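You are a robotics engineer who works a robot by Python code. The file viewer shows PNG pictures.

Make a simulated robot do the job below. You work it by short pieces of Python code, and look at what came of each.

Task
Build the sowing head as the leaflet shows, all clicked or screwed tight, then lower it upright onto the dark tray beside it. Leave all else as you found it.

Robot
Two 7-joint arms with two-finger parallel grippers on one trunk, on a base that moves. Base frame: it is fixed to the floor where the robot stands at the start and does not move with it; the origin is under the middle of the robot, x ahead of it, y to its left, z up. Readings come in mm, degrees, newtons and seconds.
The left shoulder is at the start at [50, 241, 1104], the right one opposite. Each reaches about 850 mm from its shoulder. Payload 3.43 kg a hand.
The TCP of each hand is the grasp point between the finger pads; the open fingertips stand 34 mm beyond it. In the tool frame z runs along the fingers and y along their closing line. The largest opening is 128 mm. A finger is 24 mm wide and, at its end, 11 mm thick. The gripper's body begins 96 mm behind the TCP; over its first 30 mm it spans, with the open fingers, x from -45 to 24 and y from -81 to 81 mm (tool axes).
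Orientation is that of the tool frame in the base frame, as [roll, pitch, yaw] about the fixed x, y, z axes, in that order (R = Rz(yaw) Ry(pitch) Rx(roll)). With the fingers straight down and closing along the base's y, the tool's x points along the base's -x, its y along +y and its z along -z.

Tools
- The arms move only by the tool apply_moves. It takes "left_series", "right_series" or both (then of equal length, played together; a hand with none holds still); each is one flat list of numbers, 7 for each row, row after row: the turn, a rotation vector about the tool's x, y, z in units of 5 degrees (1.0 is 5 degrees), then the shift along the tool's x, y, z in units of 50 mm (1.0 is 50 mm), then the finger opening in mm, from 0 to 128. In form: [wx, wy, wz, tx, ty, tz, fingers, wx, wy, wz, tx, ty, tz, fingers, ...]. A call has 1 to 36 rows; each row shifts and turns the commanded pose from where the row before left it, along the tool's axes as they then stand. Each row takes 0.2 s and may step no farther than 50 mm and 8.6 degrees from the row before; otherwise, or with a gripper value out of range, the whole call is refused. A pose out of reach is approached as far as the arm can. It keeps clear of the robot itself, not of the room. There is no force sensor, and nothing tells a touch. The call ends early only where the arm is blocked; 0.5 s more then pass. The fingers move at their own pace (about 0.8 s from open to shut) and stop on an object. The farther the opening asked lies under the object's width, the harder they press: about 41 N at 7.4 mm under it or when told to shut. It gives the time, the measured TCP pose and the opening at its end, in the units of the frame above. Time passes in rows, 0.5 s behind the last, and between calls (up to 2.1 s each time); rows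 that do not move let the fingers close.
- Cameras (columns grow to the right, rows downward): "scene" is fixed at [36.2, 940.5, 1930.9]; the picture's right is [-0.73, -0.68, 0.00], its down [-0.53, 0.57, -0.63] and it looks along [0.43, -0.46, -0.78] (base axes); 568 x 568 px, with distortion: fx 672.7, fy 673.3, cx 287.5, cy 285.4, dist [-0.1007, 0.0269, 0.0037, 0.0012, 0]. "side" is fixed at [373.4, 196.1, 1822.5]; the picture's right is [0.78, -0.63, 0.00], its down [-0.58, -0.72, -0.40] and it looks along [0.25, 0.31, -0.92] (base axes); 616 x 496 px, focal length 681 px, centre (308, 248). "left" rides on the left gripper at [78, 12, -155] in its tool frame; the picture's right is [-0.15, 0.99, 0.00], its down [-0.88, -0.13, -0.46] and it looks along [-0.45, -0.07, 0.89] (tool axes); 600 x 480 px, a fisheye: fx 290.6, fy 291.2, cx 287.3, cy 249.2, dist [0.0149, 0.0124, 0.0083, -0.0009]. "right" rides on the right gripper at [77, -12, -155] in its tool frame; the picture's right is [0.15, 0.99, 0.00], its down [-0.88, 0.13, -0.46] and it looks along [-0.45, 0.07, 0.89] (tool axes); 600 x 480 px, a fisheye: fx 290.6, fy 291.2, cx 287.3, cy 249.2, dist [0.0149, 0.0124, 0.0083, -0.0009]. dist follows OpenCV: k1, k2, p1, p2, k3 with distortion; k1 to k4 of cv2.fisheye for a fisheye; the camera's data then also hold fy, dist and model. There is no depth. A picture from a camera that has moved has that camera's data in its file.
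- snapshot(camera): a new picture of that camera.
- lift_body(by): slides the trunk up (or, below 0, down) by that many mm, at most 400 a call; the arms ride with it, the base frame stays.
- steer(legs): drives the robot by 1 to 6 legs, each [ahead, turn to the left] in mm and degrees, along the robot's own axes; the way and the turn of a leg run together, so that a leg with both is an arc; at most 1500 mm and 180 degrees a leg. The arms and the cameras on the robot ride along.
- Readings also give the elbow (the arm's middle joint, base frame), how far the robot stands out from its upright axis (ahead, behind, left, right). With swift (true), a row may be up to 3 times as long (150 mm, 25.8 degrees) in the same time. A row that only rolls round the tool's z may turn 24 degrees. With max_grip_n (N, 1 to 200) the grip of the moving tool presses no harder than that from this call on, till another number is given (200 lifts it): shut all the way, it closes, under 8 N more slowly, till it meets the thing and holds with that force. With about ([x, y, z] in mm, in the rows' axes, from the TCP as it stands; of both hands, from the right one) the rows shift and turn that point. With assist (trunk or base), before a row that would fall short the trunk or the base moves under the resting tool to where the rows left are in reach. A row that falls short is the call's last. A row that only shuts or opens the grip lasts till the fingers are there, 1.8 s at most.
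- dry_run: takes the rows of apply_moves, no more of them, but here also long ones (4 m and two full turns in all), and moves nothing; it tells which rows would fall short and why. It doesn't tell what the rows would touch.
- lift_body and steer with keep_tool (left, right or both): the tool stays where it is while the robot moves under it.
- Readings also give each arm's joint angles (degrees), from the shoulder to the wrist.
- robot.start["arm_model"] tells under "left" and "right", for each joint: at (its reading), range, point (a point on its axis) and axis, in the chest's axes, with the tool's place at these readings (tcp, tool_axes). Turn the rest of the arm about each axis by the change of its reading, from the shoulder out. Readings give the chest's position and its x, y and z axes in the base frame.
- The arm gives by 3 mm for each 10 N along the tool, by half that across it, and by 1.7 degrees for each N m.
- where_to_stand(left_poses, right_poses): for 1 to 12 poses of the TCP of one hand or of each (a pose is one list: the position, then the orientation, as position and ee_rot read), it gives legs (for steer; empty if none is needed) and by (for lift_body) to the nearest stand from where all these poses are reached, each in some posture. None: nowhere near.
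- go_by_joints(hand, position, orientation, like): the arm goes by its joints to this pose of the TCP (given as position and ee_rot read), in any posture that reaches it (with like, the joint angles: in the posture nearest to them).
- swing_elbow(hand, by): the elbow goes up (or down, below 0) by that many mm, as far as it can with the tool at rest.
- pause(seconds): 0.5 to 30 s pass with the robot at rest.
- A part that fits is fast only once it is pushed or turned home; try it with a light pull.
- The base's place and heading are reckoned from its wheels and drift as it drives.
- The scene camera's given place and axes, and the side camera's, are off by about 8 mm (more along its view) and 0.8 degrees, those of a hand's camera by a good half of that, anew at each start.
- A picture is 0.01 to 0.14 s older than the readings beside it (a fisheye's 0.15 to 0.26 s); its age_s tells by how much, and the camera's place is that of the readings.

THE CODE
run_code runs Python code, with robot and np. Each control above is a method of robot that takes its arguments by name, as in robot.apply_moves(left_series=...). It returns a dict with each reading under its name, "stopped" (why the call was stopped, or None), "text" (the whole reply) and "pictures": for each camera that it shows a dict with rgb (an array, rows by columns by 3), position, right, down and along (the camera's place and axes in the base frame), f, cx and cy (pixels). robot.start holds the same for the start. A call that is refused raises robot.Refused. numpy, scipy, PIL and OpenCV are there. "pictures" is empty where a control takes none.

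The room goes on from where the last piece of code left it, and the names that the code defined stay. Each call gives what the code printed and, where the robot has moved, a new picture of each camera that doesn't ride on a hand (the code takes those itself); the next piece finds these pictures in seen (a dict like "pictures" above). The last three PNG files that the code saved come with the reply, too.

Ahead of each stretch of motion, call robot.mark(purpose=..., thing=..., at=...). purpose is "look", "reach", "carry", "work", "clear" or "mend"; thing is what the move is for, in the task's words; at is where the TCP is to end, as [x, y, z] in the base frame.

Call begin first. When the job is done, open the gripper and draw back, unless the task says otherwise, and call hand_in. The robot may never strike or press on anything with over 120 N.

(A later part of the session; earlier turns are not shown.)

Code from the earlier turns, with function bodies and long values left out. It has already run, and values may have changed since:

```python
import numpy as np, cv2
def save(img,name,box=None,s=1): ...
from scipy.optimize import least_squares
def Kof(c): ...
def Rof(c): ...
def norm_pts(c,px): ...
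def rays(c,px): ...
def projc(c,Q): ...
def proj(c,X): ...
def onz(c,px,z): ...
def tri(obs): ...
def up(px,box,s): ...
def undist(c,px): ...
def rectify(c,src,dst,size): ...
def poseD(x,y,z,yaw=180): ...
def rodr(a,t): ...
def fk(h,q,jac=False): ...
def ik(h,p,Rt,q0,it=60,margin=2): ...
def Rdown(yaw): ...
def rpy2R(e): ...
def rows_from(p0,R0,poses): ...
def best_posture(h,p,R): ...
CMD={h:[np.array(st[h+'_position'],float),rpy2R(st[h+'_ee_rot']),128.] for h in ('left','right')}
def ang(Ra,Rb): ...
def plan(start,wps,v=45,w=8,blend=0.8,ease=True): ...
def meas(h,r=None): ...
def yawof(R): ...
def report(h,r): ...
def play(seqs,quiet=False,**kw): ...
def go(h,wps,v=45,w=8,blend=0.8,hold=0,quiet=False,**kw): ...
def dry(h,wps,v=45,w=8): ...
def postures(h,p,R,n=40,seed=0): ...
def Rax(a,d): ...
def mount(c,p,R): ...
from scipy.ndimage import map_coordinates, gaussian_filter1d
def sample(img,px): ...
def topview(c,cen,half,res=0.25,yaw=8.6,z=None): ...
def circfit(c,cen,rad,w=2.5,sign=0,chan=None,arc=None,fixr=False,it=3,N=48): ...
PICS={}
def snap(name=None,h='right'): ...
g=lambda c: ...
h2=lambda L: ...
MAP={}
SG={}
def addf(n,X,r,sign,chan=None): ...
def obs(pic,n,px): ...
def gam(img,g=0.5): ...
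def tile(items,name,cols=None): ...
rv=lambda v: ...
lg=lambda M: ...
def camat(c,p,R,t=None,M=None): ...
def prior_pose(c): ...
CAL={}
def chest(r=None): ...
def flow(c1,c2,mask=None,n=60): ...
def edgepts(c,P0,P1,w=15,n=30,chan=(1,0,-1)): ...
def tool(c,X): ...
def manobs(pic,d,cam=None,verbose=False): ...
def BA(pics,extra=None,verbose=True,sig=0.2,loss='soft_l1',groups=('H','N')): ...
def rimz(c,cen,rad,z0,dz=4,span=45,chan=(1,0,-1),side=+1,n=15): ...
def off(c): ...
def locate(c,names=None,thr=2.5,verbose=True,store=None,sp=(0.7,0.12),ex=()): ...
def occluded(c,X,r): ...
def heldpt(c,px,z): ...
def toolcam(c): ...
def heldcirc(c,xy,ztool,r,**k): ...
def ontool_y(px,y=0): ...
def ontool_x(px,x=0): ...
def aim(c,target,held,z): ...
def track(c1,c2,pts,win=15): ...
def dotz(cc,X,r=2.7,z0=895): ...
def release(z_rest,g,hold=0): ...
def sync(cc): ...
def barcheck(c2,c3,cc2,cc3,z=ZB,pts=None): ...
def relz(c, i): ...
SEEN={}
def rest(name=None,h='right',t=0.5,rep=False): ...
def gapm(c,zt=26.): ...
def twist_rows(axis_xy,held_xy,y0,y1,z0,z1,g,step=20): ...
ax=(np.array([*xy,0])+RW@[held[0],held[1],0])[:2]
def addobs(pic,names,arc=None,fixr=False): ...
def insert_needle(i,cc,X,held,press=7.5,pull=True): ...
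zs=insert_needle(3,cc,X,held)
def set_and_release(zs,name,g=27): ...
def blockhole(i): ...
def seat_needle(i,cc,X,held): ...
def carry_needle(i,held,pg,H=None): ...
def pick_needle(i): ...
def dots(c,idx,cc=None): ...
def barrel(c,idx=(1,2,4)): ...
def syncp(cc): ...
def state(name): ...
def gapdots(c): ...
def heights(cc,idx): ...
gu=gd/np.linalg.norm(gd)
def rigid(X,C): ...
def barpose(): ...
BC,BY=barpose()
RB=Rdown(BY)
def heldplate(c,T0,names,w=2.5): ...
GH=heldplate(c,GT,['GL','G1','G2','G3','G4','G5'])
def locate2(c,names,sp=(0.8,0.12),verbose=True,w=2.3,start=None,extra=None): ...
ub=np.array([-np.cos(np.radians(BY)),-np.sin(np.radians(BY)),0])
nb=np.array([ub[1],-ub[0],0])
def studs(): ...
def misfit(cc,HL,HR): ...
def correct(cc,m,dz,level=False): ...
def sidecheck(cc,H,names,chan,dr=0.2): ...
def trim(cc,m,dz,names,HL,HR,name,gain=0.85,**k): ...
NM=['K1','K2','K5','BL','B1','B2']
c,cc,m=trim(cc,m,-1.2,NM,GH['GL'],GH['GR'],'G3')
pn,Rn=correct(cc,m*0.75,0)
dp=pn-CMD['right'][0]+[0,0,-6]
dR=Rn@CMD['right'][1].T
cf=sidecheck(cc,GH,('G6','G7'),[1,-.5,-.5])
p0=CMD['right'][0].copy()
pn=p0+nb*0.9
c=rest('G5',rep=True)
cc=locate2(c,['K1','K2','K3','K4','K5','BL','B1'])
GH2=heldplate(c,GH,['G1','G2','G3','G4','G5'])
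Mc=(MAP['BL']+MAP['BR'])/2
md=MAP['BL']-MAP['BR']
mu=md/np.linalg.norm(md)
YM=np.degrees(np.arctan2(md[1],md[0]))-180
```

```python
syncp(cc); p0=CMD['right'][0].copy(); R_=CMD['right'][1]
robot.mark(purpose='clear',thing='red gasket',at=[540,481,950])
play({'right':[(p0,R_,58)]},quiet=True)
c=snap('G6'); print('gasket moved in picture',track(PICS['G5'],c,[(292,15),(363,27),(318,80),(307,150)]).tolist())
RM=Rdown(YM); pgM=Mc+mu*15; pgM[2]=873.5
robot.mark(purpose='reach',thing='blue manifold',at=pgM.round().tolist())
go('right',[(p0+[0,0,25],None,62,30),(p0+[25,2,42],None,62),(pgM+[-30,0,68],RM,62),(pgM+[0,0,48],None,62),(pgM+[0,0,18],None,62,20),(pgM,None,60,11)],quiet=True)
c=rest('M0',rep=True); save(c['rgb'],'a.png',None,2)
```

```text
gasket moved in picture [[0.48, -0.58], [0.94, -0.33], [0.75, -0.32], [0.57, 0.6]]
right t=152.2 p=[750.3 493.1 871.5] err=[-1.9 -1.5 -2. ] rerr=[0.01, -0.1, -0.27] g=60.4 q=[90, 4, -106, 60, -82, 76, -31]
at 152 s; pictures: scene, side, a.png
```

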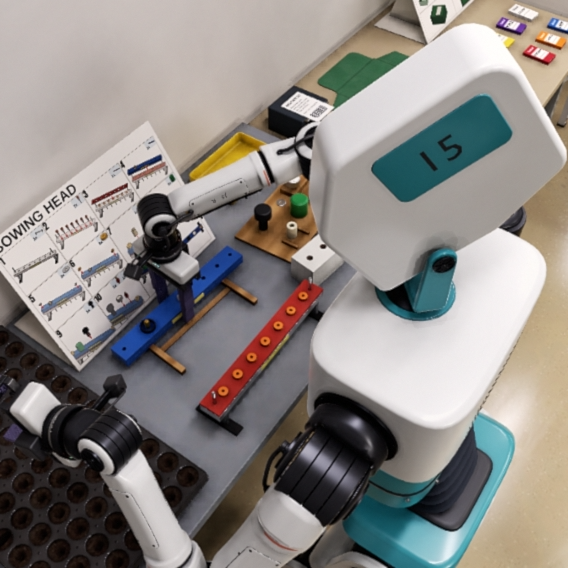

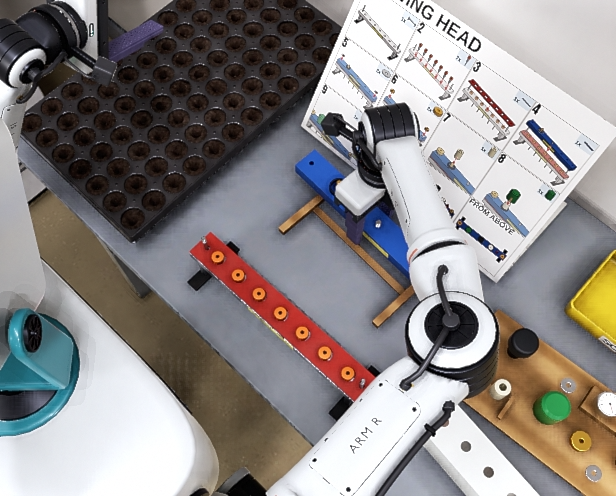

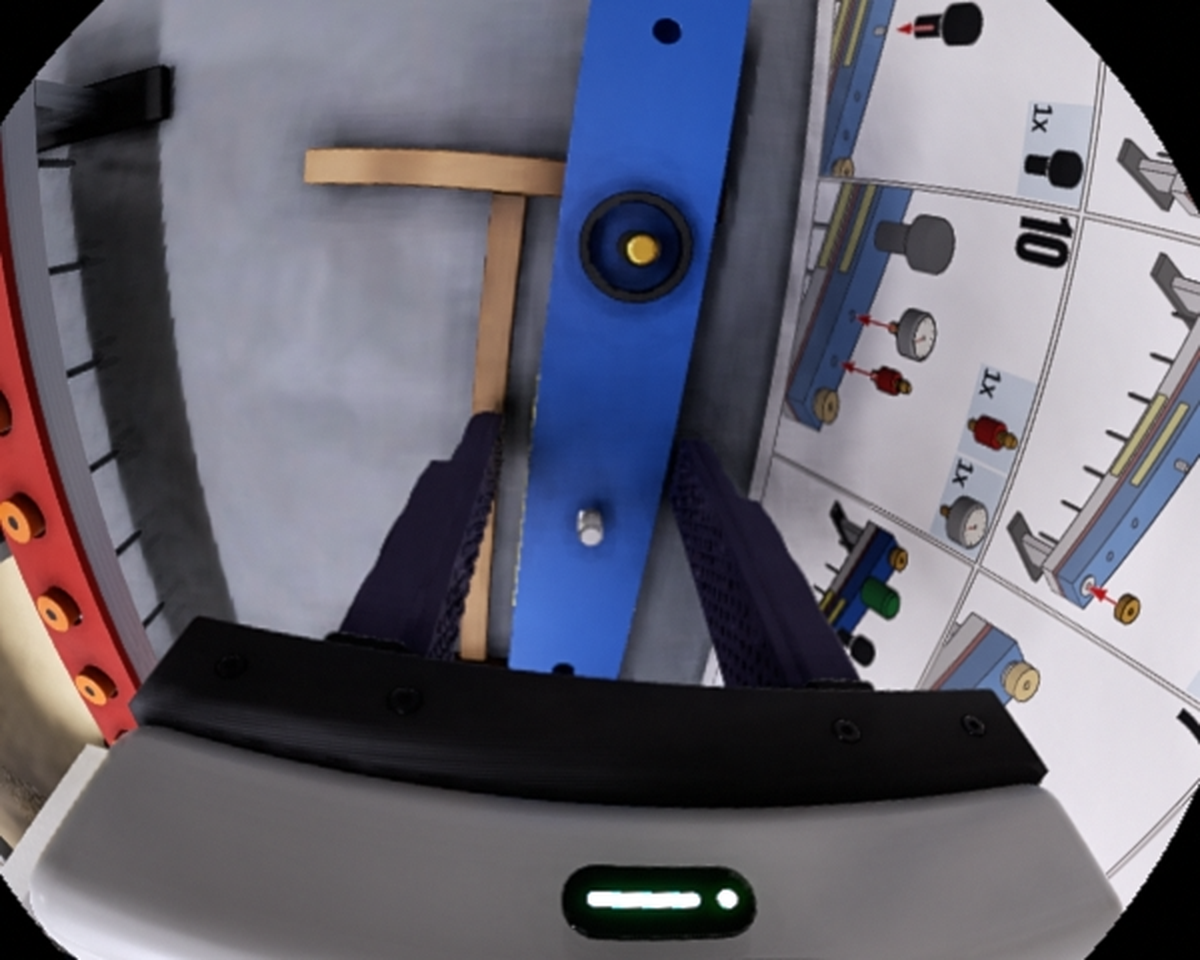

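```python
tile([(c['rgb'],(0,180,100,390),5),(c['rgb'],(270,0,380,180),6),(c['rgb'],(250,230,340,345),9)],'a.png')
addf('SP',[747.2,567.6,875.4],4.0,1); addf('CS',[753.6,479.6,866.4],3.2,1)
def tricirc(n,pics,r,sign,chan,z=None,w=2):
    X=MAP[n].copy()
    for it in range(2):
        ob=[]
        for k in pics:
            Y,r_,e=circfit(CAL[k],X,r,w=w,sign=sign,chan=chan); ob.append((CAL[k],proj(CAL[k],Y)[0]))
            if it: print(n,k,round(r_,2),round(e,2))
        X,e=tri(ob)
    print(n,np.round(X,2).tolist(),np.round(e,2).tolist()); return X
MAP['SP']=tricirc('SP',['E2','E3','F8','E1','G1'],4.0,-1,[.6,.6,-.2]); SG['SP']=(-1,[.6,.6,-.2])
print('on axis?',(MAP['SP']-Mc)@mu,np.cross(mu,MAP['SP']-Mc)[2],[(MAP[n]-Mc)@mu for n in('B1','B2')])
```

```text
SP E2 3.7 0.1
SP E3 3.67 0.08
SP F8 3.82 0.12
SP E1 3.99 0.25
SP G1 3.91 0.21
SP [747.5, 567.48, 877.59] [0.09, 0.06, 0.17, 0.12, 0.31]
on axis? 88.01951646570714 -0.6188574738589567 [np.float64(-69.96808461342029), np.float64(-111.8889519711302)]
at 152 s; pictures: none, as the robot has not moved
```

```python
tile([(c['rgb'],(0,180,100,390),5),(c['rgb'],(270,0,380,180),6),(c['rgb'],(250,230,340,345),9)],'b.png')
F_=np.array([-1,1,-1.])
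def lineedge(cam,P0,P1,nrm,w=3,n=20,chan=(-1,-.2,1)):
    out=[]; s=np.linspace(-w,w,61)
    for t in np.linspace(0,1,n):
        B=np.array(P0)+(np.array(P1)-P0)*t; X=B+s[:,None]*np.array(nrm); V=sample(cam['rgb'],proj(cam,X))@np.array(chan,float)
        G=np.abs(gaussian_filter1d(V,2.5,order=1,mode='nearest')); j=G.argmax(); W=np.clip(G-0.6*G[j],0,None)*(np.abs(np.arange(61)-j)<10)
        out.append(B+np.array(nrm)*(W@s/W.sum()))
    return np.array(out)
def heldmani(c,x0=-15,y0=0,z0=15.5,verbose=True):
    tc=toolcam(c); out={}
    for n,(dx,dz,r,sg,ch) in dict(BL=(151.9,0,3.6,1,[0,0,1]),SP=(88,-20.3,3.7,-1,[.6,.6,-.2]),RI=(88,-5,16.6,1,[0,0,1]),CS=(0,-10,3.0,-1,[1,1,0])).items():
        X,r_,e=circfit(tc,np.array([x0+dx,y0,z0+dz])*F_,r,w=2.5,sign=sg,chan=ch,arc=[(-100,100)] if n=='CS' else None); X=X*F_; out[n]=X-[dx,0,dz]
        if verbose: print(n,np.round(out[n],2).tolist(),round(r_,2),round(e,2))
    for sy in (-1,1):
        E=np.r_[lineedge(tc,np.array([30,y0+sy*22.3,z0])*F_,np.array([140,y0+sy*22.3,z0])*F_,[0,1,0]),lineedge(tc,np.array([-58,y0+sy*22.3,z0])*F_,np.array([-30,y0+sy*22.3,z0])*F_,[0,1,0],n=10)]*F_
        if sy<0: E=E[E[:,0]>35]
        s=least_squares(lambda a:E[:,1]-a[0]-a[1]*E[:,0],[sy*22,0],loss='cauchy',f_scale=.1); out[sy]=s.x
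        if verbose: print('edge',sy,np.round(s.x[0],2),'yaw',np.round(np.degrees(s.x[1]),3),'mad',np.round(np.median(np.abs(s.fun)),2))
    return out
o=heldmani(c,-13.5,1.5,15)
print(prior_pose(c)[0],tool(camat(c,*prior_pose(c)),Mc))
```

```text
BL [-14.91, 1.15, 15.0] 3.87 0.04
SP [-14.58, 1.32, 15.0] 3.54 0.05
RI [-14.54, 1.66, 15.0] 15.89 0.06
CS [-15.13, 2.05, 15.0] 3.18 0.1
edge -1 -20.31 yaw -0.146 mad 0.06
edge 1 23.43 yaw -0.139 mad 0.04
[750.6 493.8 872.5] [-14.3   1.7  15. ]
at 152 s; pictures: none, as the robot has not moved
```

```python
tile([(c['rgb'],(0,180,100,390),5),(SEEN['M0']['scene']['rgb'],(190,270,330,440),5)],'b.png')
```

```text
at 152 s; pictures: b.png
```

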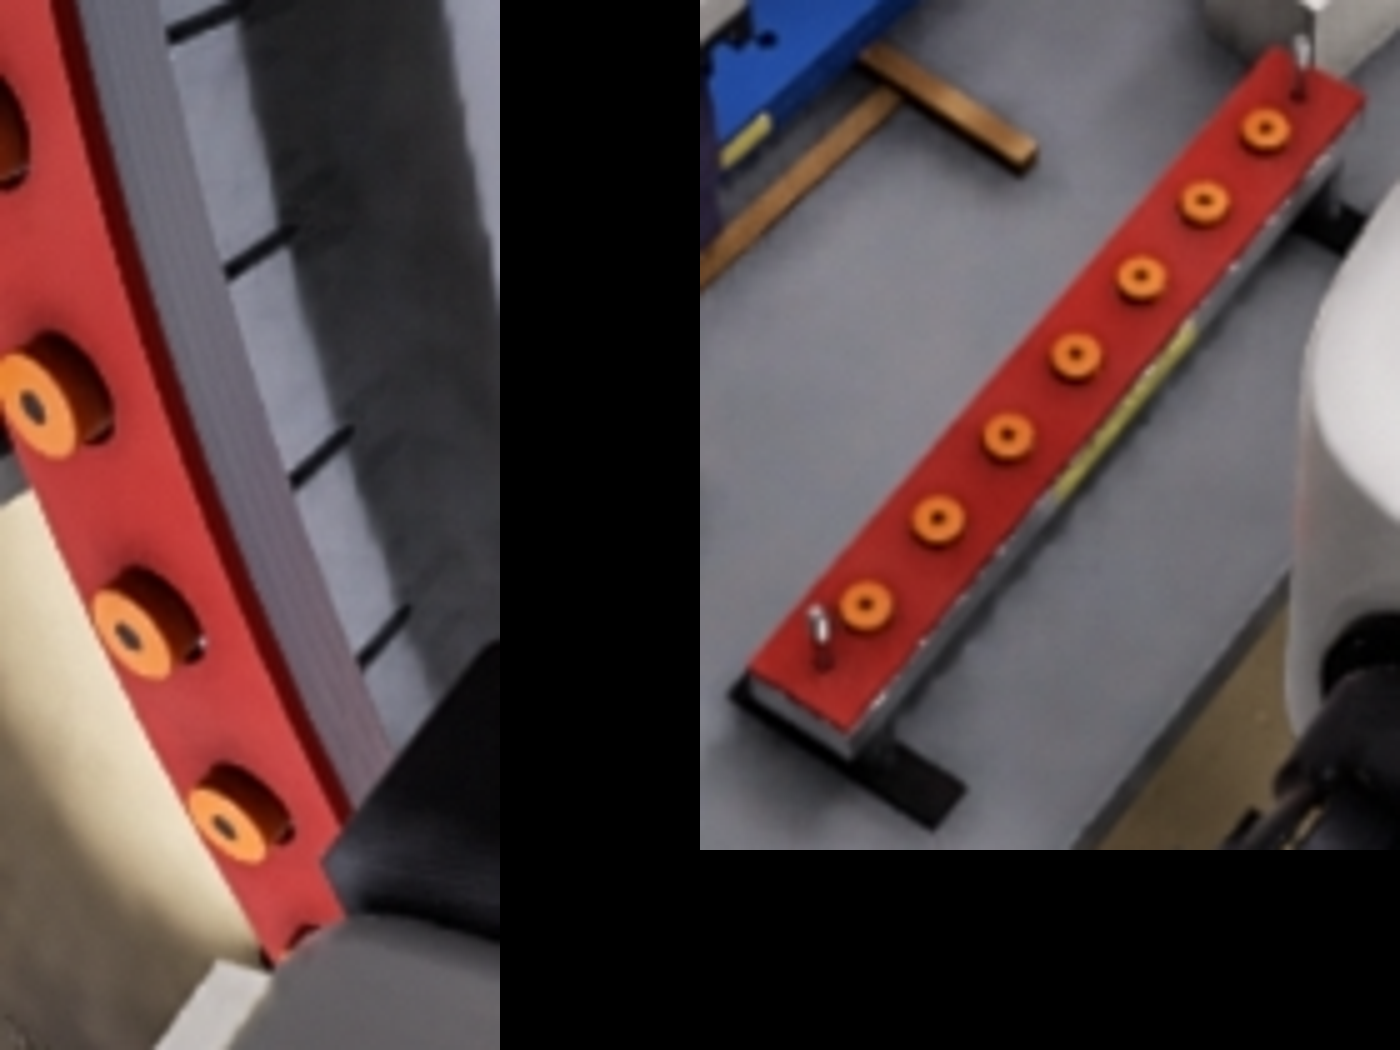

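```python
CMD['right'][0]=np.array([750.7,494.2,872.5]); R_=CMD['right'][1]
p0=CMD['right'][0]+R_@[0,1.5,0]
play({'right':[(p0,R_,50),(p0,R_,0)]})
T=BC-RB@[-14.7,0,0]; T[2]=967
robot.mark(purpose='carry',thing='blue manifold',at=[round(T[0]),round(T[1]),921])
go('right',[(p0+[0,0,14],None,0,12),(p0+[-15,-2,70],None,0,35),(T+[90,8,8],RB,0,40),(T+[22,3,3],RB,0,32),(T,None,0,12)],quiet=True)
c=rest('M1',rep=True); save(c['rgb'],'a.png',None,2)
o=heldmani(c,-14.7,0,15)
```

```text
right t=153.4 p=[751.3 494.4 873. ] err=[-0.9  0.1  0.5] rerr=[0.01, -0.2, -0.27] g=43.9 q=[90, 4, -106, 59, -82, 76, -31] 
right t=156.6 p=[537.3 468.7 965.1] err=[-0.8  2.4 -1.9] rerr=[-0.07, -0.21, -0.31] g=43.9 q=[106, 15, -101, 115, -79, 78, 6] 
BL [-15.41, -0.67, 15.0] 3.85 0.04
SP [-15.18, -0.69, 15.0] 3.37 0.08
RI [-15.09, -0.22, 15.0] 15.92 0.05
CS [-15.59, -0.09, 15.0] 3.2 0.09
edge -1 -22.04 yaw -0.175 mad 0.03
edge 1 21.62 yaw -0.176 mad 0.04
at 157 s; pictures: scene, side, a.png
```

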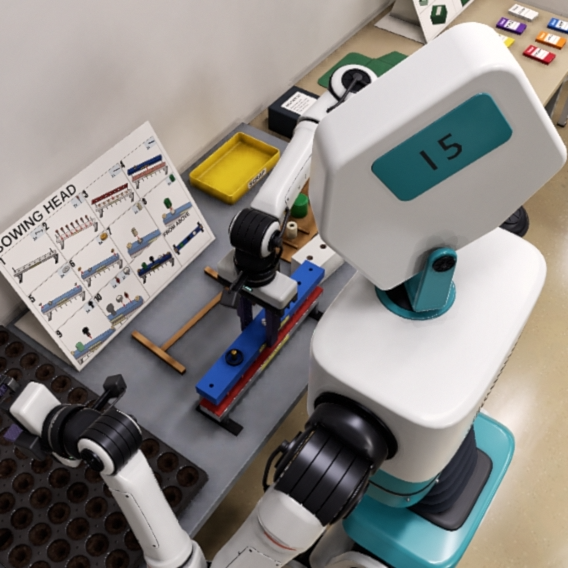

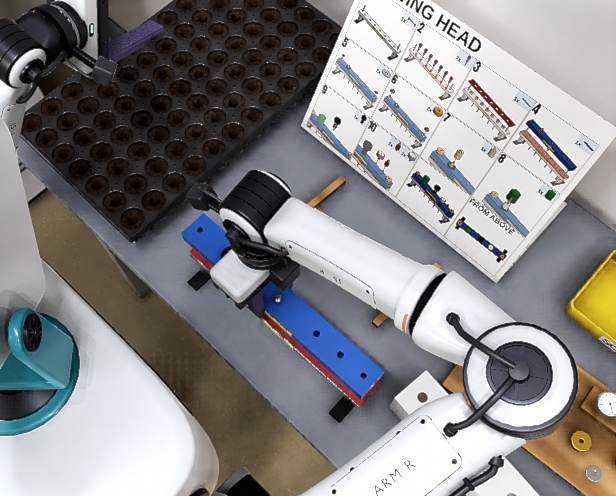

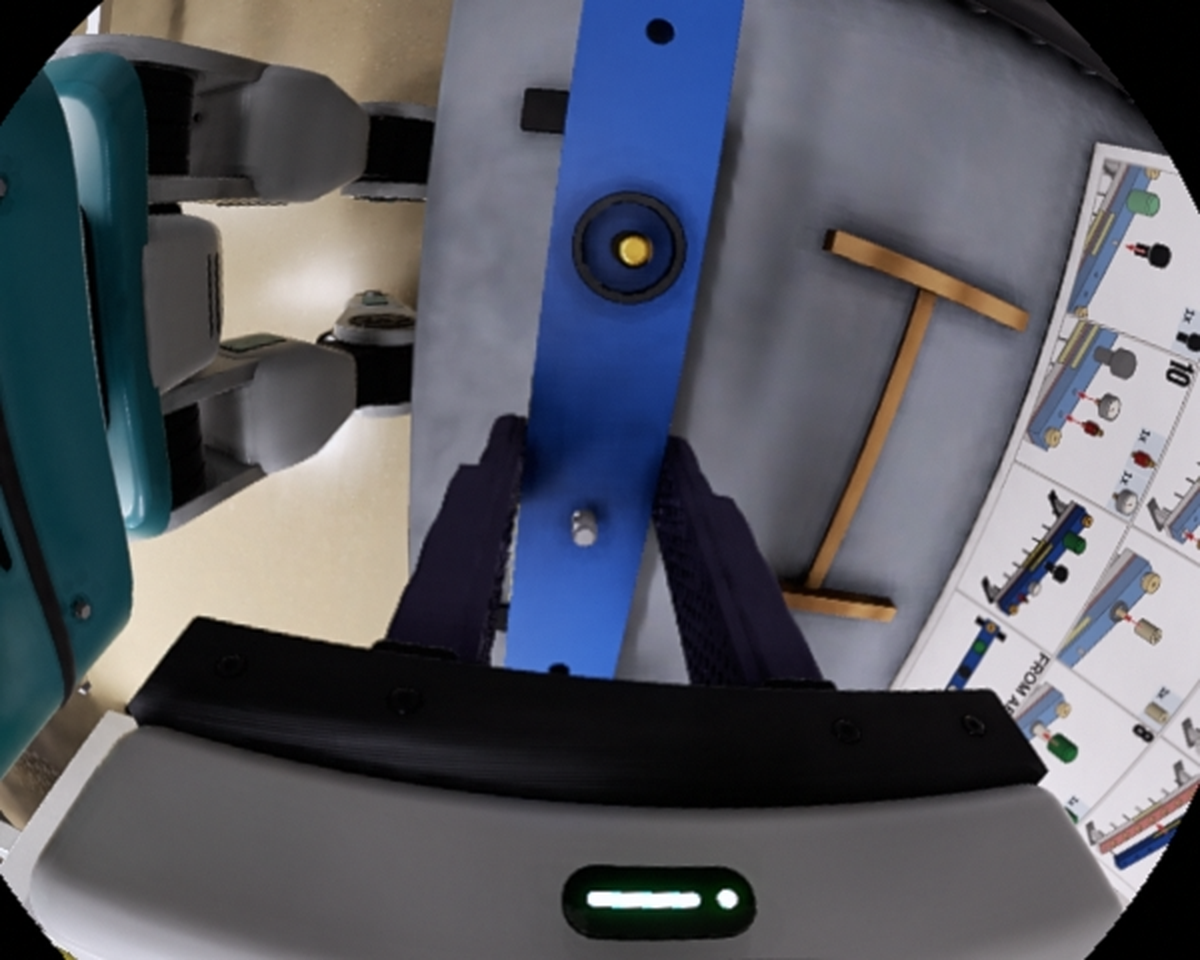

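```python
def gray(c): return cv2.cvtColor(c['rgb'],cv2.COLOR_RGB2GRAY)
def lk(c1,c2,p,q0,win=15):
    p=np.array(p,np.float32).reshape(-1,1,2); q=np.array(q0,np.float32).reshape(-1,1,2).copy()
    g1=gray(c1).astype(np.float32); g2=gray(c2).astype(np.float32); out=[];sc=[]
    for a,b in zip(p[:,0],q[:,0]):
        T_=cv2.getRectSubPix(g1,(win,win),tuple(map(float,a))); W=np.array([[1,0,b[0]-(win-1)/2],[0,1,b[1]-(win-1)/2]],np.float32)
        S_=cv2.getRectSubPix(g2,(win+10,win+10),tuple(map(float,b))); r_=cv2.matchTemplate(S_,T_,cv2.TM_CCOEFF_NORMED); j=np.unravel_index(r_.argmax(),r_.shape); W[:,2]+=[j[1]-5,j[0]-5]
        try: s_,W=cv2.findTransformECC(T_,g2,W,cv2.MOTION_TRANSLATION,(3,40,1e-5),None,1)
        except cv2.error: s_=0
        out.append(W[:,2]+(win-1)/2); sc.append(s_)
    return np.array(out,float),np.array(sc)
LB=np.array([786.,713.8,826.]); LR=np.array([843.3,299.3,826.8]); LT=np.array([975.9,325.7,1058.]); LN=np.cross(LR-LB,LT-LR); LN/=np.linalg.norm(LN)
def onleaf(c,px):
    d=rays(c,px); return c['position']+d*(((LB-c['position'])@LN)/(d@LN))[:,None]
cG=CAL['G1']; m_=np.zeros((480,600),np.uint8); cv2.fillPoly(m_,[np.array([(545,72),(575,78),(592,130),(592,330),(520,335),(470,335),(515,230)])],255)
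pl=cv2.goodFeaturesToTrack(gray(cG),30,0.05,10,mask=m_)[:,0]
pr_=h2([(826,262),(925,312),(812,598),(517,110),(517,150)]); zr=[834,830,830,825.5,825.5]
REFP=np.r_[pl,pr_]; REFX=np.r_[onleaf(cG,pl),np.array([onz(cG,p_,z_)[0] for p_,z_ in zip(pr_,zr)])]
def locflow(c,ref,RP,RX,sp=(0.8,0.12),verbose=True,start=None):
    p0,R0_=prior_pose(c); cc=camat(c,*(start or (p0,R0_)))
    q,sc=lk(ref,c,RP,proj(cc,RX)); ok=sc>0.9
    def f(d):
        e=proj(camat(c,p0+d[:3],rv(d[3:])@R0_),RX[ok])-q[ok]; return np.r_[e.ravel()/0.15,d[:3]/sp[0],d[3:]/sp[1]]
    s=least_squares(f,np.zeros(6),loss='soft_l1'); res=(s.fun[:-6]*.15).reshape(-1,2)
    if verbose: print('flow d',np.round(s.x,2).tolist(),'n',ok.sum(),'mad',np.round(np.median(np.abs(res)),2),'last',ok[-5:].astype(int),np.round(res[-5:],1).tolist())
    return camat(c,p0+s.x[:3],rv(s.x[3:])@R0_)
for k in ('G2','G3','G4'):
    c_=locflow(PICS[k],cG,REFP,REFX); print(k,'flow - circles',np.round(c_['P'][0]-CAL[k]['P'][0],2).tolist(),np.round(lg(c_['P'][1]@CAL[k]['P'][1].T),2).tolist())
cc=locflow(c,cG,REFP,REFX)
def manimodel(o,z0=15.5):
    yaw=(o[-1][1]+o[1][1])/2; y0=(o[-1][0]+o[1][0])/2+0.09*(z0-15); x0=o['SP'][0]
    x0=(o['BL'][0]+0.35*(z0-15)+o['SP'][0]+o['RI'][0])/3
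    return {n:np.array([x0+dx,y0+yaw*(x0+dx),z0]) for n,dx in dict(BL=151.9,B1=-70,B2=-111.9,BR=-151.9,C=0).items()}
MH=manimodel(o); print(MH)
m=misfit(cc,MH['BL'],MH['BR']); print(np.round(m,2).tolist())
cf=sidecheck(cc,MH,('BL','B1','B2','BR'),[0,0,1],0)
```

```text
flow d [-0.26, -0.88, -0.36, 0.0, 0.03, 0.05] n 35 mad 0.04 last [1 1 1 1 1] [[-0.1, -0.1], [0.2, 0.1], [0.4, -0.3], [-0.1, -0.1], [0.0, 0.1]]
G2 flow - circles [0.15, -0.29, -0.49] [0.06, -0.07, 0.02]
flow d [-0.09, 0.3, 0.2, -0.03, -0.03, 0.06] n 35 mad 0.05 last [1 1 1 1 1] [[-0.0, -0.1], [0.1, 0.1], [0.4, -0.2], [-0.0, 0.0], [-0.0, -0.0]]
G3 flow - circles [0.18, -0.12, 0.09] [0.01, 0.03, 0.04]
flow d [0.19, -0.74, -0.04, -0.06, 0.02, 0.02] n 34 mad 0.05 last [1 1 1 1 1] [[0.1, -0.1], [0.1, 0.2], [0.1, -0.1], [-0.2, -0.0], [0.1, 0.1]]
G4 flow - circles [0.34, -0.14, 0.09] [-0.01, 0.04, 0.02]
flow d [0.08, -0.81, 0.39, -0.05, 0.05, 0.04] n 35 mad 0.05 last [1 1 1 1 1] [[-0.1, 0.2], [-0.3, 0.3], [-0.0, -0.2], [-0.1, -0.3], [0.0, -0.0]]
{'BL': array([136.7,  -0.6,  15.5]), 'B1': array([-85.2,   0.1,  15.5]), 'B2': array([-127.1,    0.2,   15.5]), 'BR': array([-167.1,    0.3,   15.5]), 'C': array([-15.2,  -0.1,  15.5])}
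[[0.99, 0.03, 25.8], [1.19, -0.48, 26.43]]
BL side sees [-0.22, -0.5] 3.54 0.23
B1 side sees [-0.15, -0.35] 4.4 0.17
B2 side sees [-0.25, -0.29] 4.31 0.12
BR side sees [-0.18, -0.32] 3.57 0.12
at 157 s; pictures: none, as the robot has not moved
```

```python
m2=m+[[-0.15,-0.3,0],[-0.15,-0.3,0]]
pn,Rn=correct(cc,m2*0.9,0); dp=pn-CMD['right'][0]+[0,0,-11]; dR=Rn@CMD['right'][1].T
play({'right':[(pn+[0,0,z_],Rn,0) for z_ in (-1.5,-3.5,-5.5,-8,-11)]},quiet=True)
c=rest('M2',rep=True); cc=locflow(c,cG,REFP,REFX)
o=heldmani(c,-15.2,0,15); MH=manimodel(o)
m=misfit(cc,MH['BL'],MH['BR']); print(np.round(m,2).tolist())
cf=sidecheck(cc,MH,('BL','B1','B2','BR'),[0,0,1],0)
```

```text
right t=158.3 p=[539.5 465.4 954.5] err=[ 0.8 -0.1 -1.5] rerr=[-0.01, 0.1, -0.4] g=43.9 q=[105, 16, -102, 115, -80, 77, 6] 
flow d [-0.2, 0.69, -0.06, -0.05, -0.04, 0.14] n 34 mad 0.04 last [1 1 1 1 1] [[-0.0, -0.1], [-0.1, 0.3], [-0.1, -0.3], [-0.1, -0.2], [0.0, 0.1]]
BL [-15.41, -0.67, 15.0] 3.84 0.04
SP [-15.18, -0.7, 15.0] 3.37 0.09
RI [-15.1, -0.23, 15.0] 15.92 0.06
CS [-15.62, -0.05, 15.0] 3.16 0.1
edge -1 -22.07 yaw -0.162 mad 0.03
edge 1 21.62 yaw -0.177 mad 0.04
[[-0.47, 1.1, 15.74], [-0.27, 1.12, 15.84]]
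BL side sees [-0.29, -0.27] 3.48 0.13
B1 side sees [-0.07, -0.29] 4.28 0.1
B2 side sees [-0.03, -0.25] 4.45 0.13
BR side sees [-0.07, -0.25] 3.62 0.17
at 158 s; pictures: scene, side
```

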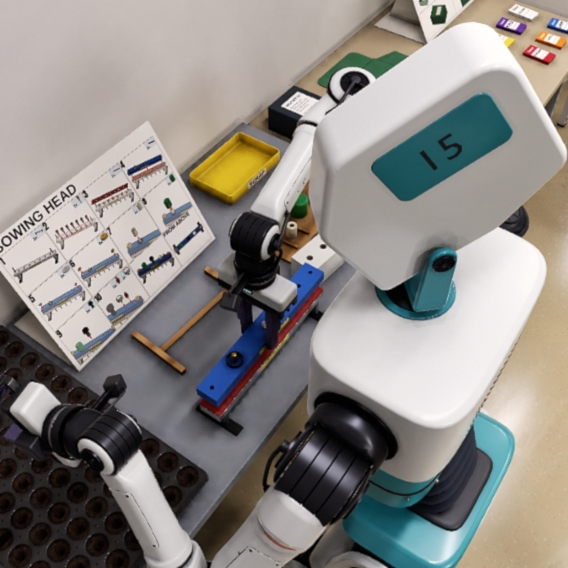

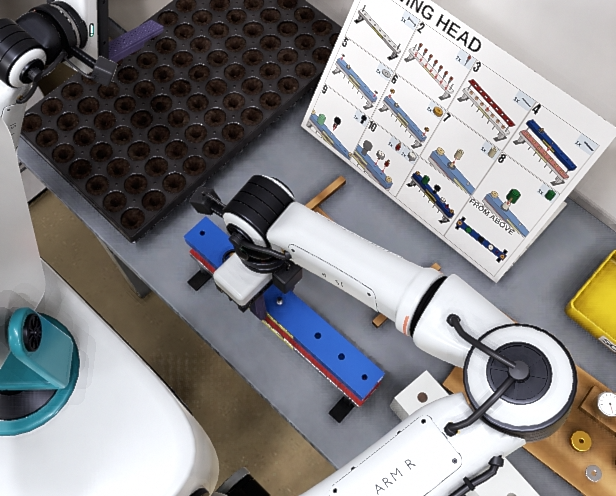

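```python
syncp(cc); p0=CMD['right'][0].copy(); pn=p0-nb*0.7+ub*0.3
go('right',[([pn[0],pn[1],932],None,0,11),([pn[0],pn[1],920],None,0,6)],quiet=True)
c=rest('M3',rep=True); cc=locflow(c,cG,REFP,REFX); o=heldmani(c,-15.2,0,15,False); MH=manimodel(o)
print(cc['P'][0],np.round(misfit(cc,MH['BL'],MH['BR']),2).tolist(),np.round(o['CS'],2))
robot.mark(purpose='work',thing='blue manifold',at=[round(pn[0]),round(pn[1]),921])
go('right',[([pn[0],pn[1],912],None,0,4)],quiet=True)
c=rest('M4',rep=True); cc=locflow(c,cG,REFP,REFX); o=heldmani(c,-15.2,0,15,False); MH=manimodel(o)
print(cc['P'][0],np.round(misfit(cc,MH['BL'],MH['BR']),2).tolist(),np.round(o['CS'],2))
tile([(c['rgb'],(150,0,450,345),2),(SEEN['M4']['scene']['rgb'],(190,270,330,440),4)],'b.png')
```

```text
right t=160.0 p=[539.4 466.9 926.3] err=[0.8 0.1 6.3] rerr=[0.1, 0.01, -0.4] g=43.9 q=[102, 15, -105, 114, -85, 74, 7] 
flow d [0.47, -0.25, -0.2, 0.07, -0.01, 0.12] n 28 mad 0.11 last [1 1 1 1 1] [[0.0, -0.2], [0.3, 0.6], [0.5, -0.6], [-0.4, 0.2], [0.1, -0.1]]
[538.8 467.  925.9] [[-0.13, 0.58, -13.25], [0.07, 0.66, -13.96]] [-15.2  -0.5  15. ]
right t=161.3 p=[539.4 466.9 926.3] err=[ 0.8  0.1 14.3] rerr=[0.11, -0.08, -0.3] g=43.9 q=[101, 15, -105, 114, -85, 74, 7] 
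flow d [0.28, -0.28, -0.26, 0.06, 0.04, 0.07] n 28 mad 0.11 last [1 1 1 1 1] [[0.0, -0.3], [0.3, 0.6], [0.5, -0.6], [-0.4, 0.2], [0.1, -0.1]]
[538.8 467.  925.9] [[-0.18, 0.59, -13.3], [0.02, 0.69, -14.0]] [-15.8  -0.1  15. ]
at 161 s; pictures: scene, side, b.png
```

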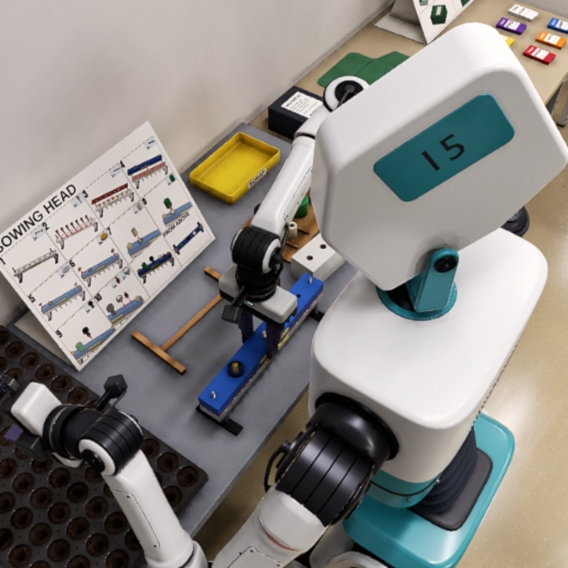

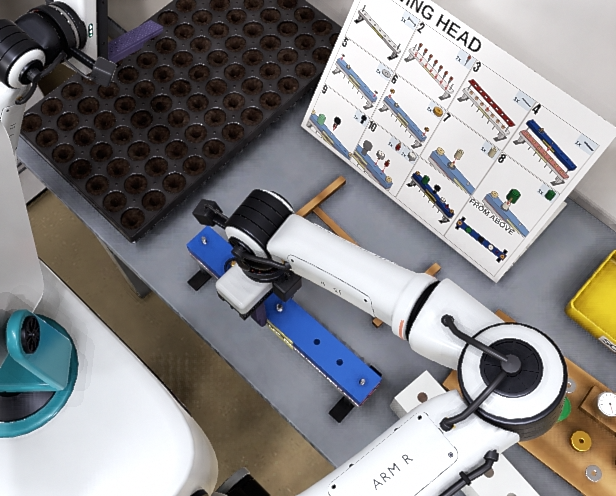

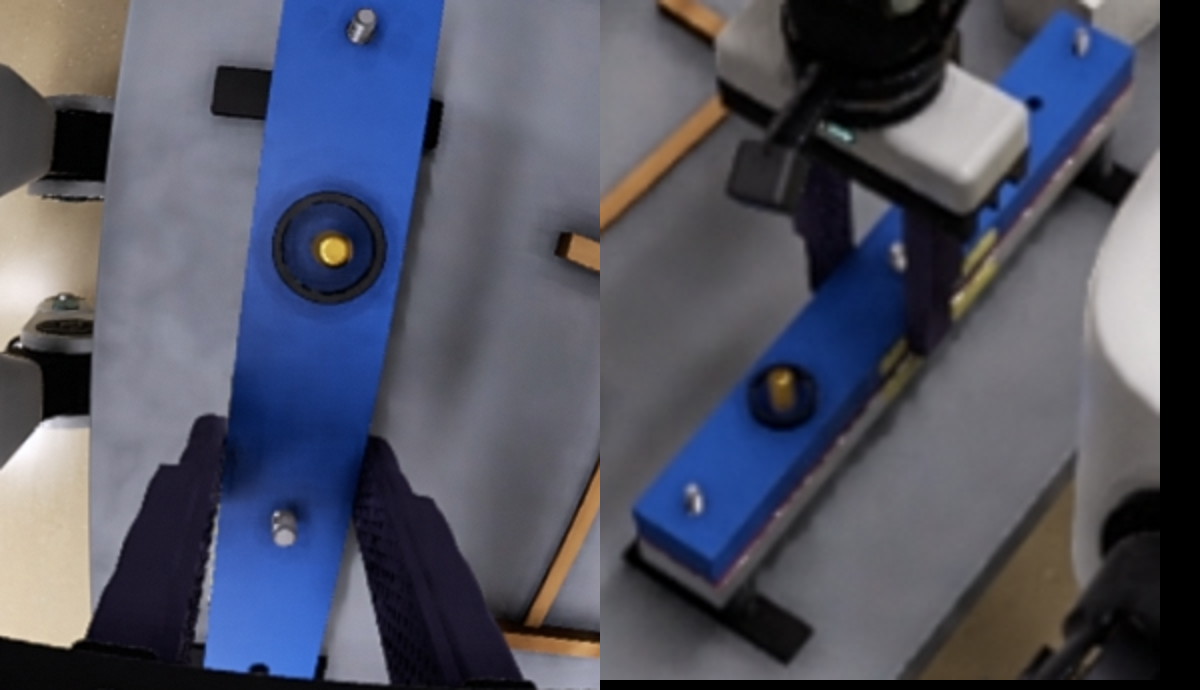

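```python
def profile(cam,base,dirn,along,L,zs):
    V=np.mean([sample(cam['rgb'],proj(cam,np.array(base)+np.array(along)*t+zs[:,None]*np.array(dirn))) for t in np.linspace(-L,L,25)],0); return V
import matplotlib; matplotlib.use('Agg'); import matplotlib.pyplot as plt
cM0=camat(PICS['M0'],np.array([750.7,494.2,872.5]),prior_pose(PICS['M0'])[1])
fig,ax=plt.subplots(4,1,figsize=(12,12))
zs=np.linspace(860,900,161); V=profile(cM0,BC*[1,1,0]+nb*22+ub*20,[0,0,1],ub,25,zs)
for k,cl in enumerate('rgb'): ax[0].plot(zs,V[:,k],cl)
ax[0].set_title('bar+gasket far face'); 
mn=np.array([mu[1],-mu[0],0])
zs=np.linspace(822,865,173)
for a_,cam,t_ in ((ax[1],CAL['G5'],120),(ax[2],CAL['E3'],125)):
    V=profile(cam,Mc*[1,1,0]-mn*22+mu*t_,[0,0,1],mu,8,zs)
    for k,cl in enumerate('rgb'): a_.plot(zs,V[:,k],cl)
cf=dict(CAL['S0']); cf['rgb']=np.mean([robot.snapshot(camera='scene')['pictures']['scene']['rgb'] for _ in range(6)],0)
zs=np.linspace(860,920,241); V=profile(cf,BC*[1,1,0]-nb*22+ub*120,[0,0,1],ub,30,zs)
for k,cl in enumerate('rgb'): ax[3].plot(zs,V[:,k],cl)
for a_ in ax: a_.grid(True); a_.minorticks_on()
plt.tight_layout(); plt.savefig('a.png',dpi=90); plt.close()
```

```text
Traceback (most recent call last):
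  File "code91", line 4, in <module>
    import matplotlib; matplotlib.use('Agg'); import matplotlib.pyplot as plt
    ^^^^^^^^^^^^^^^^^
ModuleNotFoundError: No module named 'matplotlib'
at 161 s; pictures: none, as the robot has not moved
```

```python
from scipy.signal import find_peaks
def edgesof(zs,V,lab):
    G=np.linalg.norm(gaussian_filter1d(V,1.5,axis=0,order=1),axis=1); pk,_=find_peaks(G,height=0.12*G.max(),prominence=0.08*G.max())
    print(lab,[(round(float(zs[j]),1),V[max(j-5,0)].round().astype(int).tolist(),V[min(j+5,len(zs)-1)].round().astype(int).tolist()) for j in pk])
cM0=camat(PICS['M0'],np.array([750.7,494.2,872.5]),prior_pose(PICS['M0'])[1])
zs=np.linspace(860,900,161); edgesof(zs,profile(cM0,BC*[1,1,0]+nb*22+ub*20,[0,0,1],ub,25,zs),'bar+gasket')
mn=np.array([mu[1],-mu[0],0]); zs=np.linspace(822,865,173)
for k in ('G5','E3','G1'): edgesof(zs,profile(CAL[k],Mc*[1,1,0]-mn*22+mu*135,[0,0,1],mu,12,zs),'manifold '+k)
edgesof(zs,profile(CAL['Q2c'],MAP['G2']*[1,1,0]+np.array([gu[1],-gu[0],0])*-22+gu*-25,[0,0,1],gu,12,zs),'gasket')
cf=dict(CAL['S0']); cf['rgb']=np.mean([robot.snapshot(camera='scene')['pictures']['scene']['rgb'] for _ in range(6)],0)
zs=np.linspace(860,920,241); V=profile(cf,BC*[1,1,0]-nb*22+ub*120,[0,0,1],ub,30,zs); edgesof(zs,V,'scene now')
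print(np.c_[zs,V][40:140:4].round().astype(int).tolist())
```

```text
bar+gasket [(865.5, [128, 129, 142], [108, 106, 117]), (881.0, [104, 92, 101], [70, 12, 13]), (885.8, [84, 5, 3], [187, 66, 64]), (895.0, [176, 57, 55], [134, 39, 36])]
manifold G5 [(827.0, [49, 50, 59], [15, 15, 22]), (834.8, [1, 5, 21], [12, 28, 66]), (845.5, [13, 37, 95], [17, 42, 101]), (847.5, [17, 42, 101], [11, 36, 96]), (857.2, [12, 42, 111], [50, 92, 180])]
manifold E3 [(824.8, [35, 35, 42], [28, 28, 35]), (835.8, [16, 19, 33], [12, 18, 43]), (845.2, [11, 21, 57], [14, 24, 62]), (857.8, [14, 29, 78], [29, 55, 119])]
manifold G1 [(828.8, [43, 43, 51], [14, 15, 22]), (835.0, [2, 7, 26], [12, 27, 63]), (848.2, [16, 40, 98], [11, 35, 93]), (857.5, [13, 44, 113], [47, 87, 174])]
gasket [(839.5, [71, 14, 13], [89, 19, 17])]
scene now [(865.8, [54, 53, 55], [66, 64, 66]), (885.8, [78, 66, 79], [61, 50, 70]), (910.0, [23, 47, 103], [28, 55, 115])]
[[870, 77, 74, 77], [871, 80, 77, 79], [872, 81, 78, 80], [873, 83, 79, 81], [874, 85, 80, 82], [875, 86, 80, 83], [876, 88, 81, 84], [877, 89, 82, 85], [878, 91, 82, 86], [879, 92, 82, 87], [880, 92, 81, 88], [881, 91, 80, 87], [882, 89, 77, 86], [883, 86, 73, 84], [884, 81, 68, 81], [885, 75, 63, 78], [886, 68, 56, 74], [887, 61, 50, 70], [888, 55, 45, 68], [889, 49, 41, 67], [890, 44, 38, 66], [891, 39, 36, 67], [892, 35, 35, 68], [893, 32, 34, 70], [894, 30, 34, 72]]
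at 161 s; pictures: none, as the robot has not moved
```

```python
k15=lambda p: (np.array(p,float)+.5)/1.5-.5
CAL['M3']=locflow(PICS['M3'],cG,REFP,REFX,verbose=False); CAL['M1']=locflow(PICS['M1'],cG,REFP,REFX,verbose=False)
print('rail corner',tri([(cM0,h2((305,150))),(CAL['G5'],h2((877,263))),(CAL['G1'],h2((833,251))),(CAL['M1'],h2((836,230)))]))
uS=lambda p: up(p,(180,120),5); uD=lambda p: up(p,(380,280),5)
parts=dict(
 W2=[('P5',k15((584,428))),('P6',k15((612,378))),('P7',h2((854,429))),('S0',uS((757,363))),('D0',uD((1068,965)))],
 W1=[('P2',k15((643,465))),('P3',k15((669,424))),('A4',h2((823,652))),('S0',uS((507,411))),('D0',uD((942,525)))],
 U1=[('P4',k15((608,441))),('P5',k15((635,392))),('P6',k15((665,337))),('P7',h2((925,366))),('S0',uS((675,374))),('D0',uD((1007,803)))],
 U2=[('P5',k15((625,470))),('P6',k15((655,425))),('P7',h2((912,496))),('S0',uS((716,283)))],
 FI=[('P2',k15((597,397))),('P3',k15((627,336))),('P4',k15((657,267))),('P5',k15((682,196))),('P6',k15((708,127))),('S0',uS((560,527))),('D0',uD((614,535)))],
 CP=[('P3',k15((632,448))),('P4',k15((665,392))),('P5',k15((696,331))),('P6',k15((729,264))),('S0',uS((597,393))),('D0',uD((884,625)))],
 KN=[('P2',k15((712,402))),('P3',k15((748,341))),('P4',k15((781,274))),('P5',k15((810,205))),('S0',uS((415,448))),('D0',uD((728,305)))],
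 GA=[('P4',k15((693,462))),('P5',k15((723,414))),('P6',k15((754,360))),('P7',h2((1049,402))),('S0',uS((565,288))),('D0',uD((1151,621)))],
 VA=[('P5',k15((690,492))),('P6',k15((724,445))),('P7',h2((1008,526))),('S0',uS((633,205)))])
PART={}
for n,l in parts.items():
    X,e=tri([(CAL[k],p_) for k,p_ in l]); PART[n]=X; print(n,X,e)
print('board corner',tri([(CAL['P2'],k15((737,297))),(CAL['P3'],k15((762,243))),(CAL['P4'],k15((781,183))),(CAL['P5'],k15((801,130))),(CAL['D0'],uD((596,148)))]))
tile([(PICS['P7']['rgb'],(395,150,555,290),6),(PICS['P4']['rgb'],(390,140,550,350),4)],'b.png')
```

```text
rail corner (array([635.8, 583.1, 833.3]), array([0.3, 0.6, 0.4, 0.3]))
W2 [746.7  14.9 829.4] [0.3 0.6 0.5 0.5 0.5]
W1 [810.5 120.5 829.5] [0.4 0.  1.5 1.8 0.4]
U1 [761.6  56.8 841.7] [0.2 0.1 0.3 0.  0.3 0.3]
U2 [789.2  -4.3 841.5] [0.3 0.4 0.  0.5]
FI [723.3 178.5 859.9] [0.3 0.1 0.9 0.2 0.5 0.5 0.2]
CP [759.5 114.6 871.2] [1.9 0.5 0.6 0.4 1.  0.1]
KN [784.5 206.2 886.6] [2.2 1.6 0.9 1.6 1.2 1.5]
GA [820.4  69.  865.9] [1.  0.7 1.2 0.8 1.2 0.5]
VA [833.5   6.1 869.1] [0.5 1.  0.3 0.8]
board corner (array([814.6, 267. , 826.6]), array([0.3, 0.3, 1.8, 0.9, 2. ]))
at 161 s; pictures: b.png
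```

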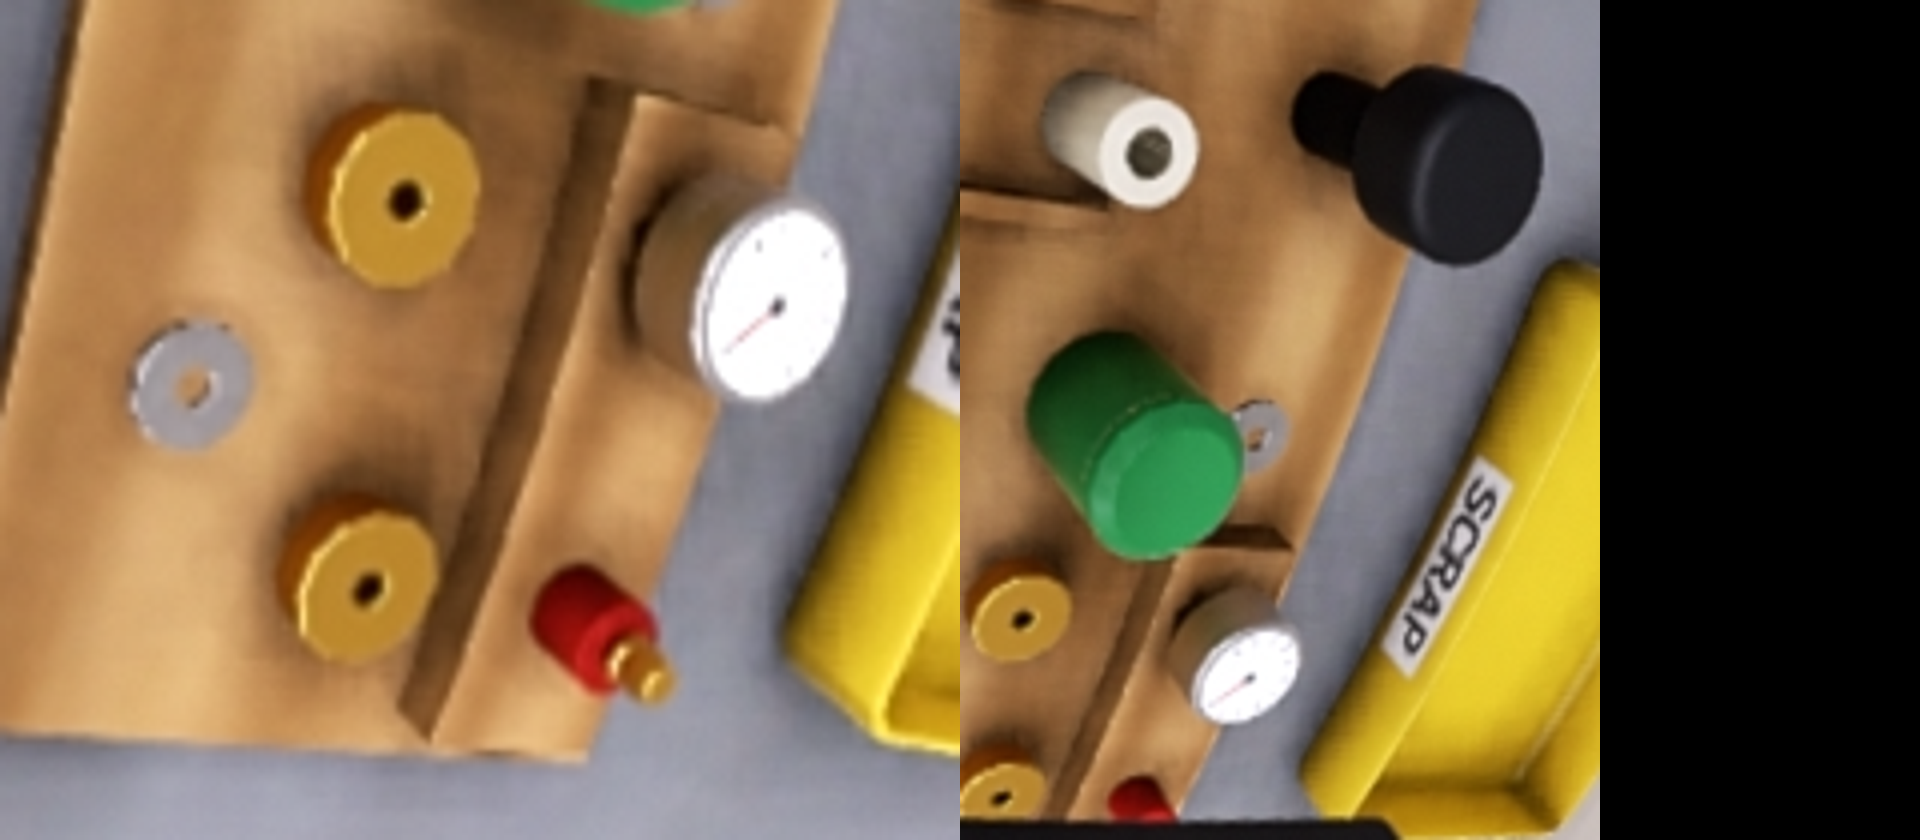

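```python
p0=CMD['right'][0].copy(); p0[2]=925.5; R_=CMD['right'][1]
robot.mark(purpose='clear',thing='blue manifold',at=[545,462,970])
play({'right':[(p0+[0,0,-5],R_,0),(p0,R_,0),(p0,R_,58)]},quiet=True)
robot.mark(purpose='reach',thing='washer 1',at=[747,15,862])
go('right',[(p0+[0,0,24],None,60,30),(p0+[25,-15,46],None,56),([690,330,945],Rdown(-76),40)],quiet=True)
c=rest('N0',rep=True); save(c['rgb'],'a.png',None,2)
cc=camat(c,*prior_pose(c)); zs=np.linspace(860,925,261)
for t_ in (-130,-60,10): edgesof(zs,profile(cc,BC*[1,1,0]+nb*22+ub*t_,[0,0,1],ub,15,zs),f'far face {t_}')
```

```text
right t=165.1 p=[689.9 326.9 944.5] err=[-0.1 -3.1 -0.5] rerr=[-0.24, 0.15, -0.1] g=40.0 q=[102, 39, -106, 101, -83, 80, -35] 
far face -130 [(863.2, [22, 22, 25], [47, 46, 51]), (877.5, [72, 47, 51], [69, 26, 30]), (884.5, [41, 16, 37], [30, 31, 68]), (907.0, [23, 49, 109], [83, 120, 197])]
far face -60 [(863.2, [43, 42, 46], [56, 55, 59]), (877.8, [69, 45, 48], [65, 22, 26]), (884.2, [39, 13, 31], [26, 27, 62]), (907.2, [23, 47, 104], [97, 131, 204])]
far face 10 [(863.5, [29, 29, 32], [41, 40, 44]), (878.5, [60, 46, 52], [62, 39, 45]), (898.8, [30, 31, 70], [26, 34, 77]), (911.8, [26, 47, 101], [34, 59, 116])]
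at 165 s; pictures: scene, side, a.png
```

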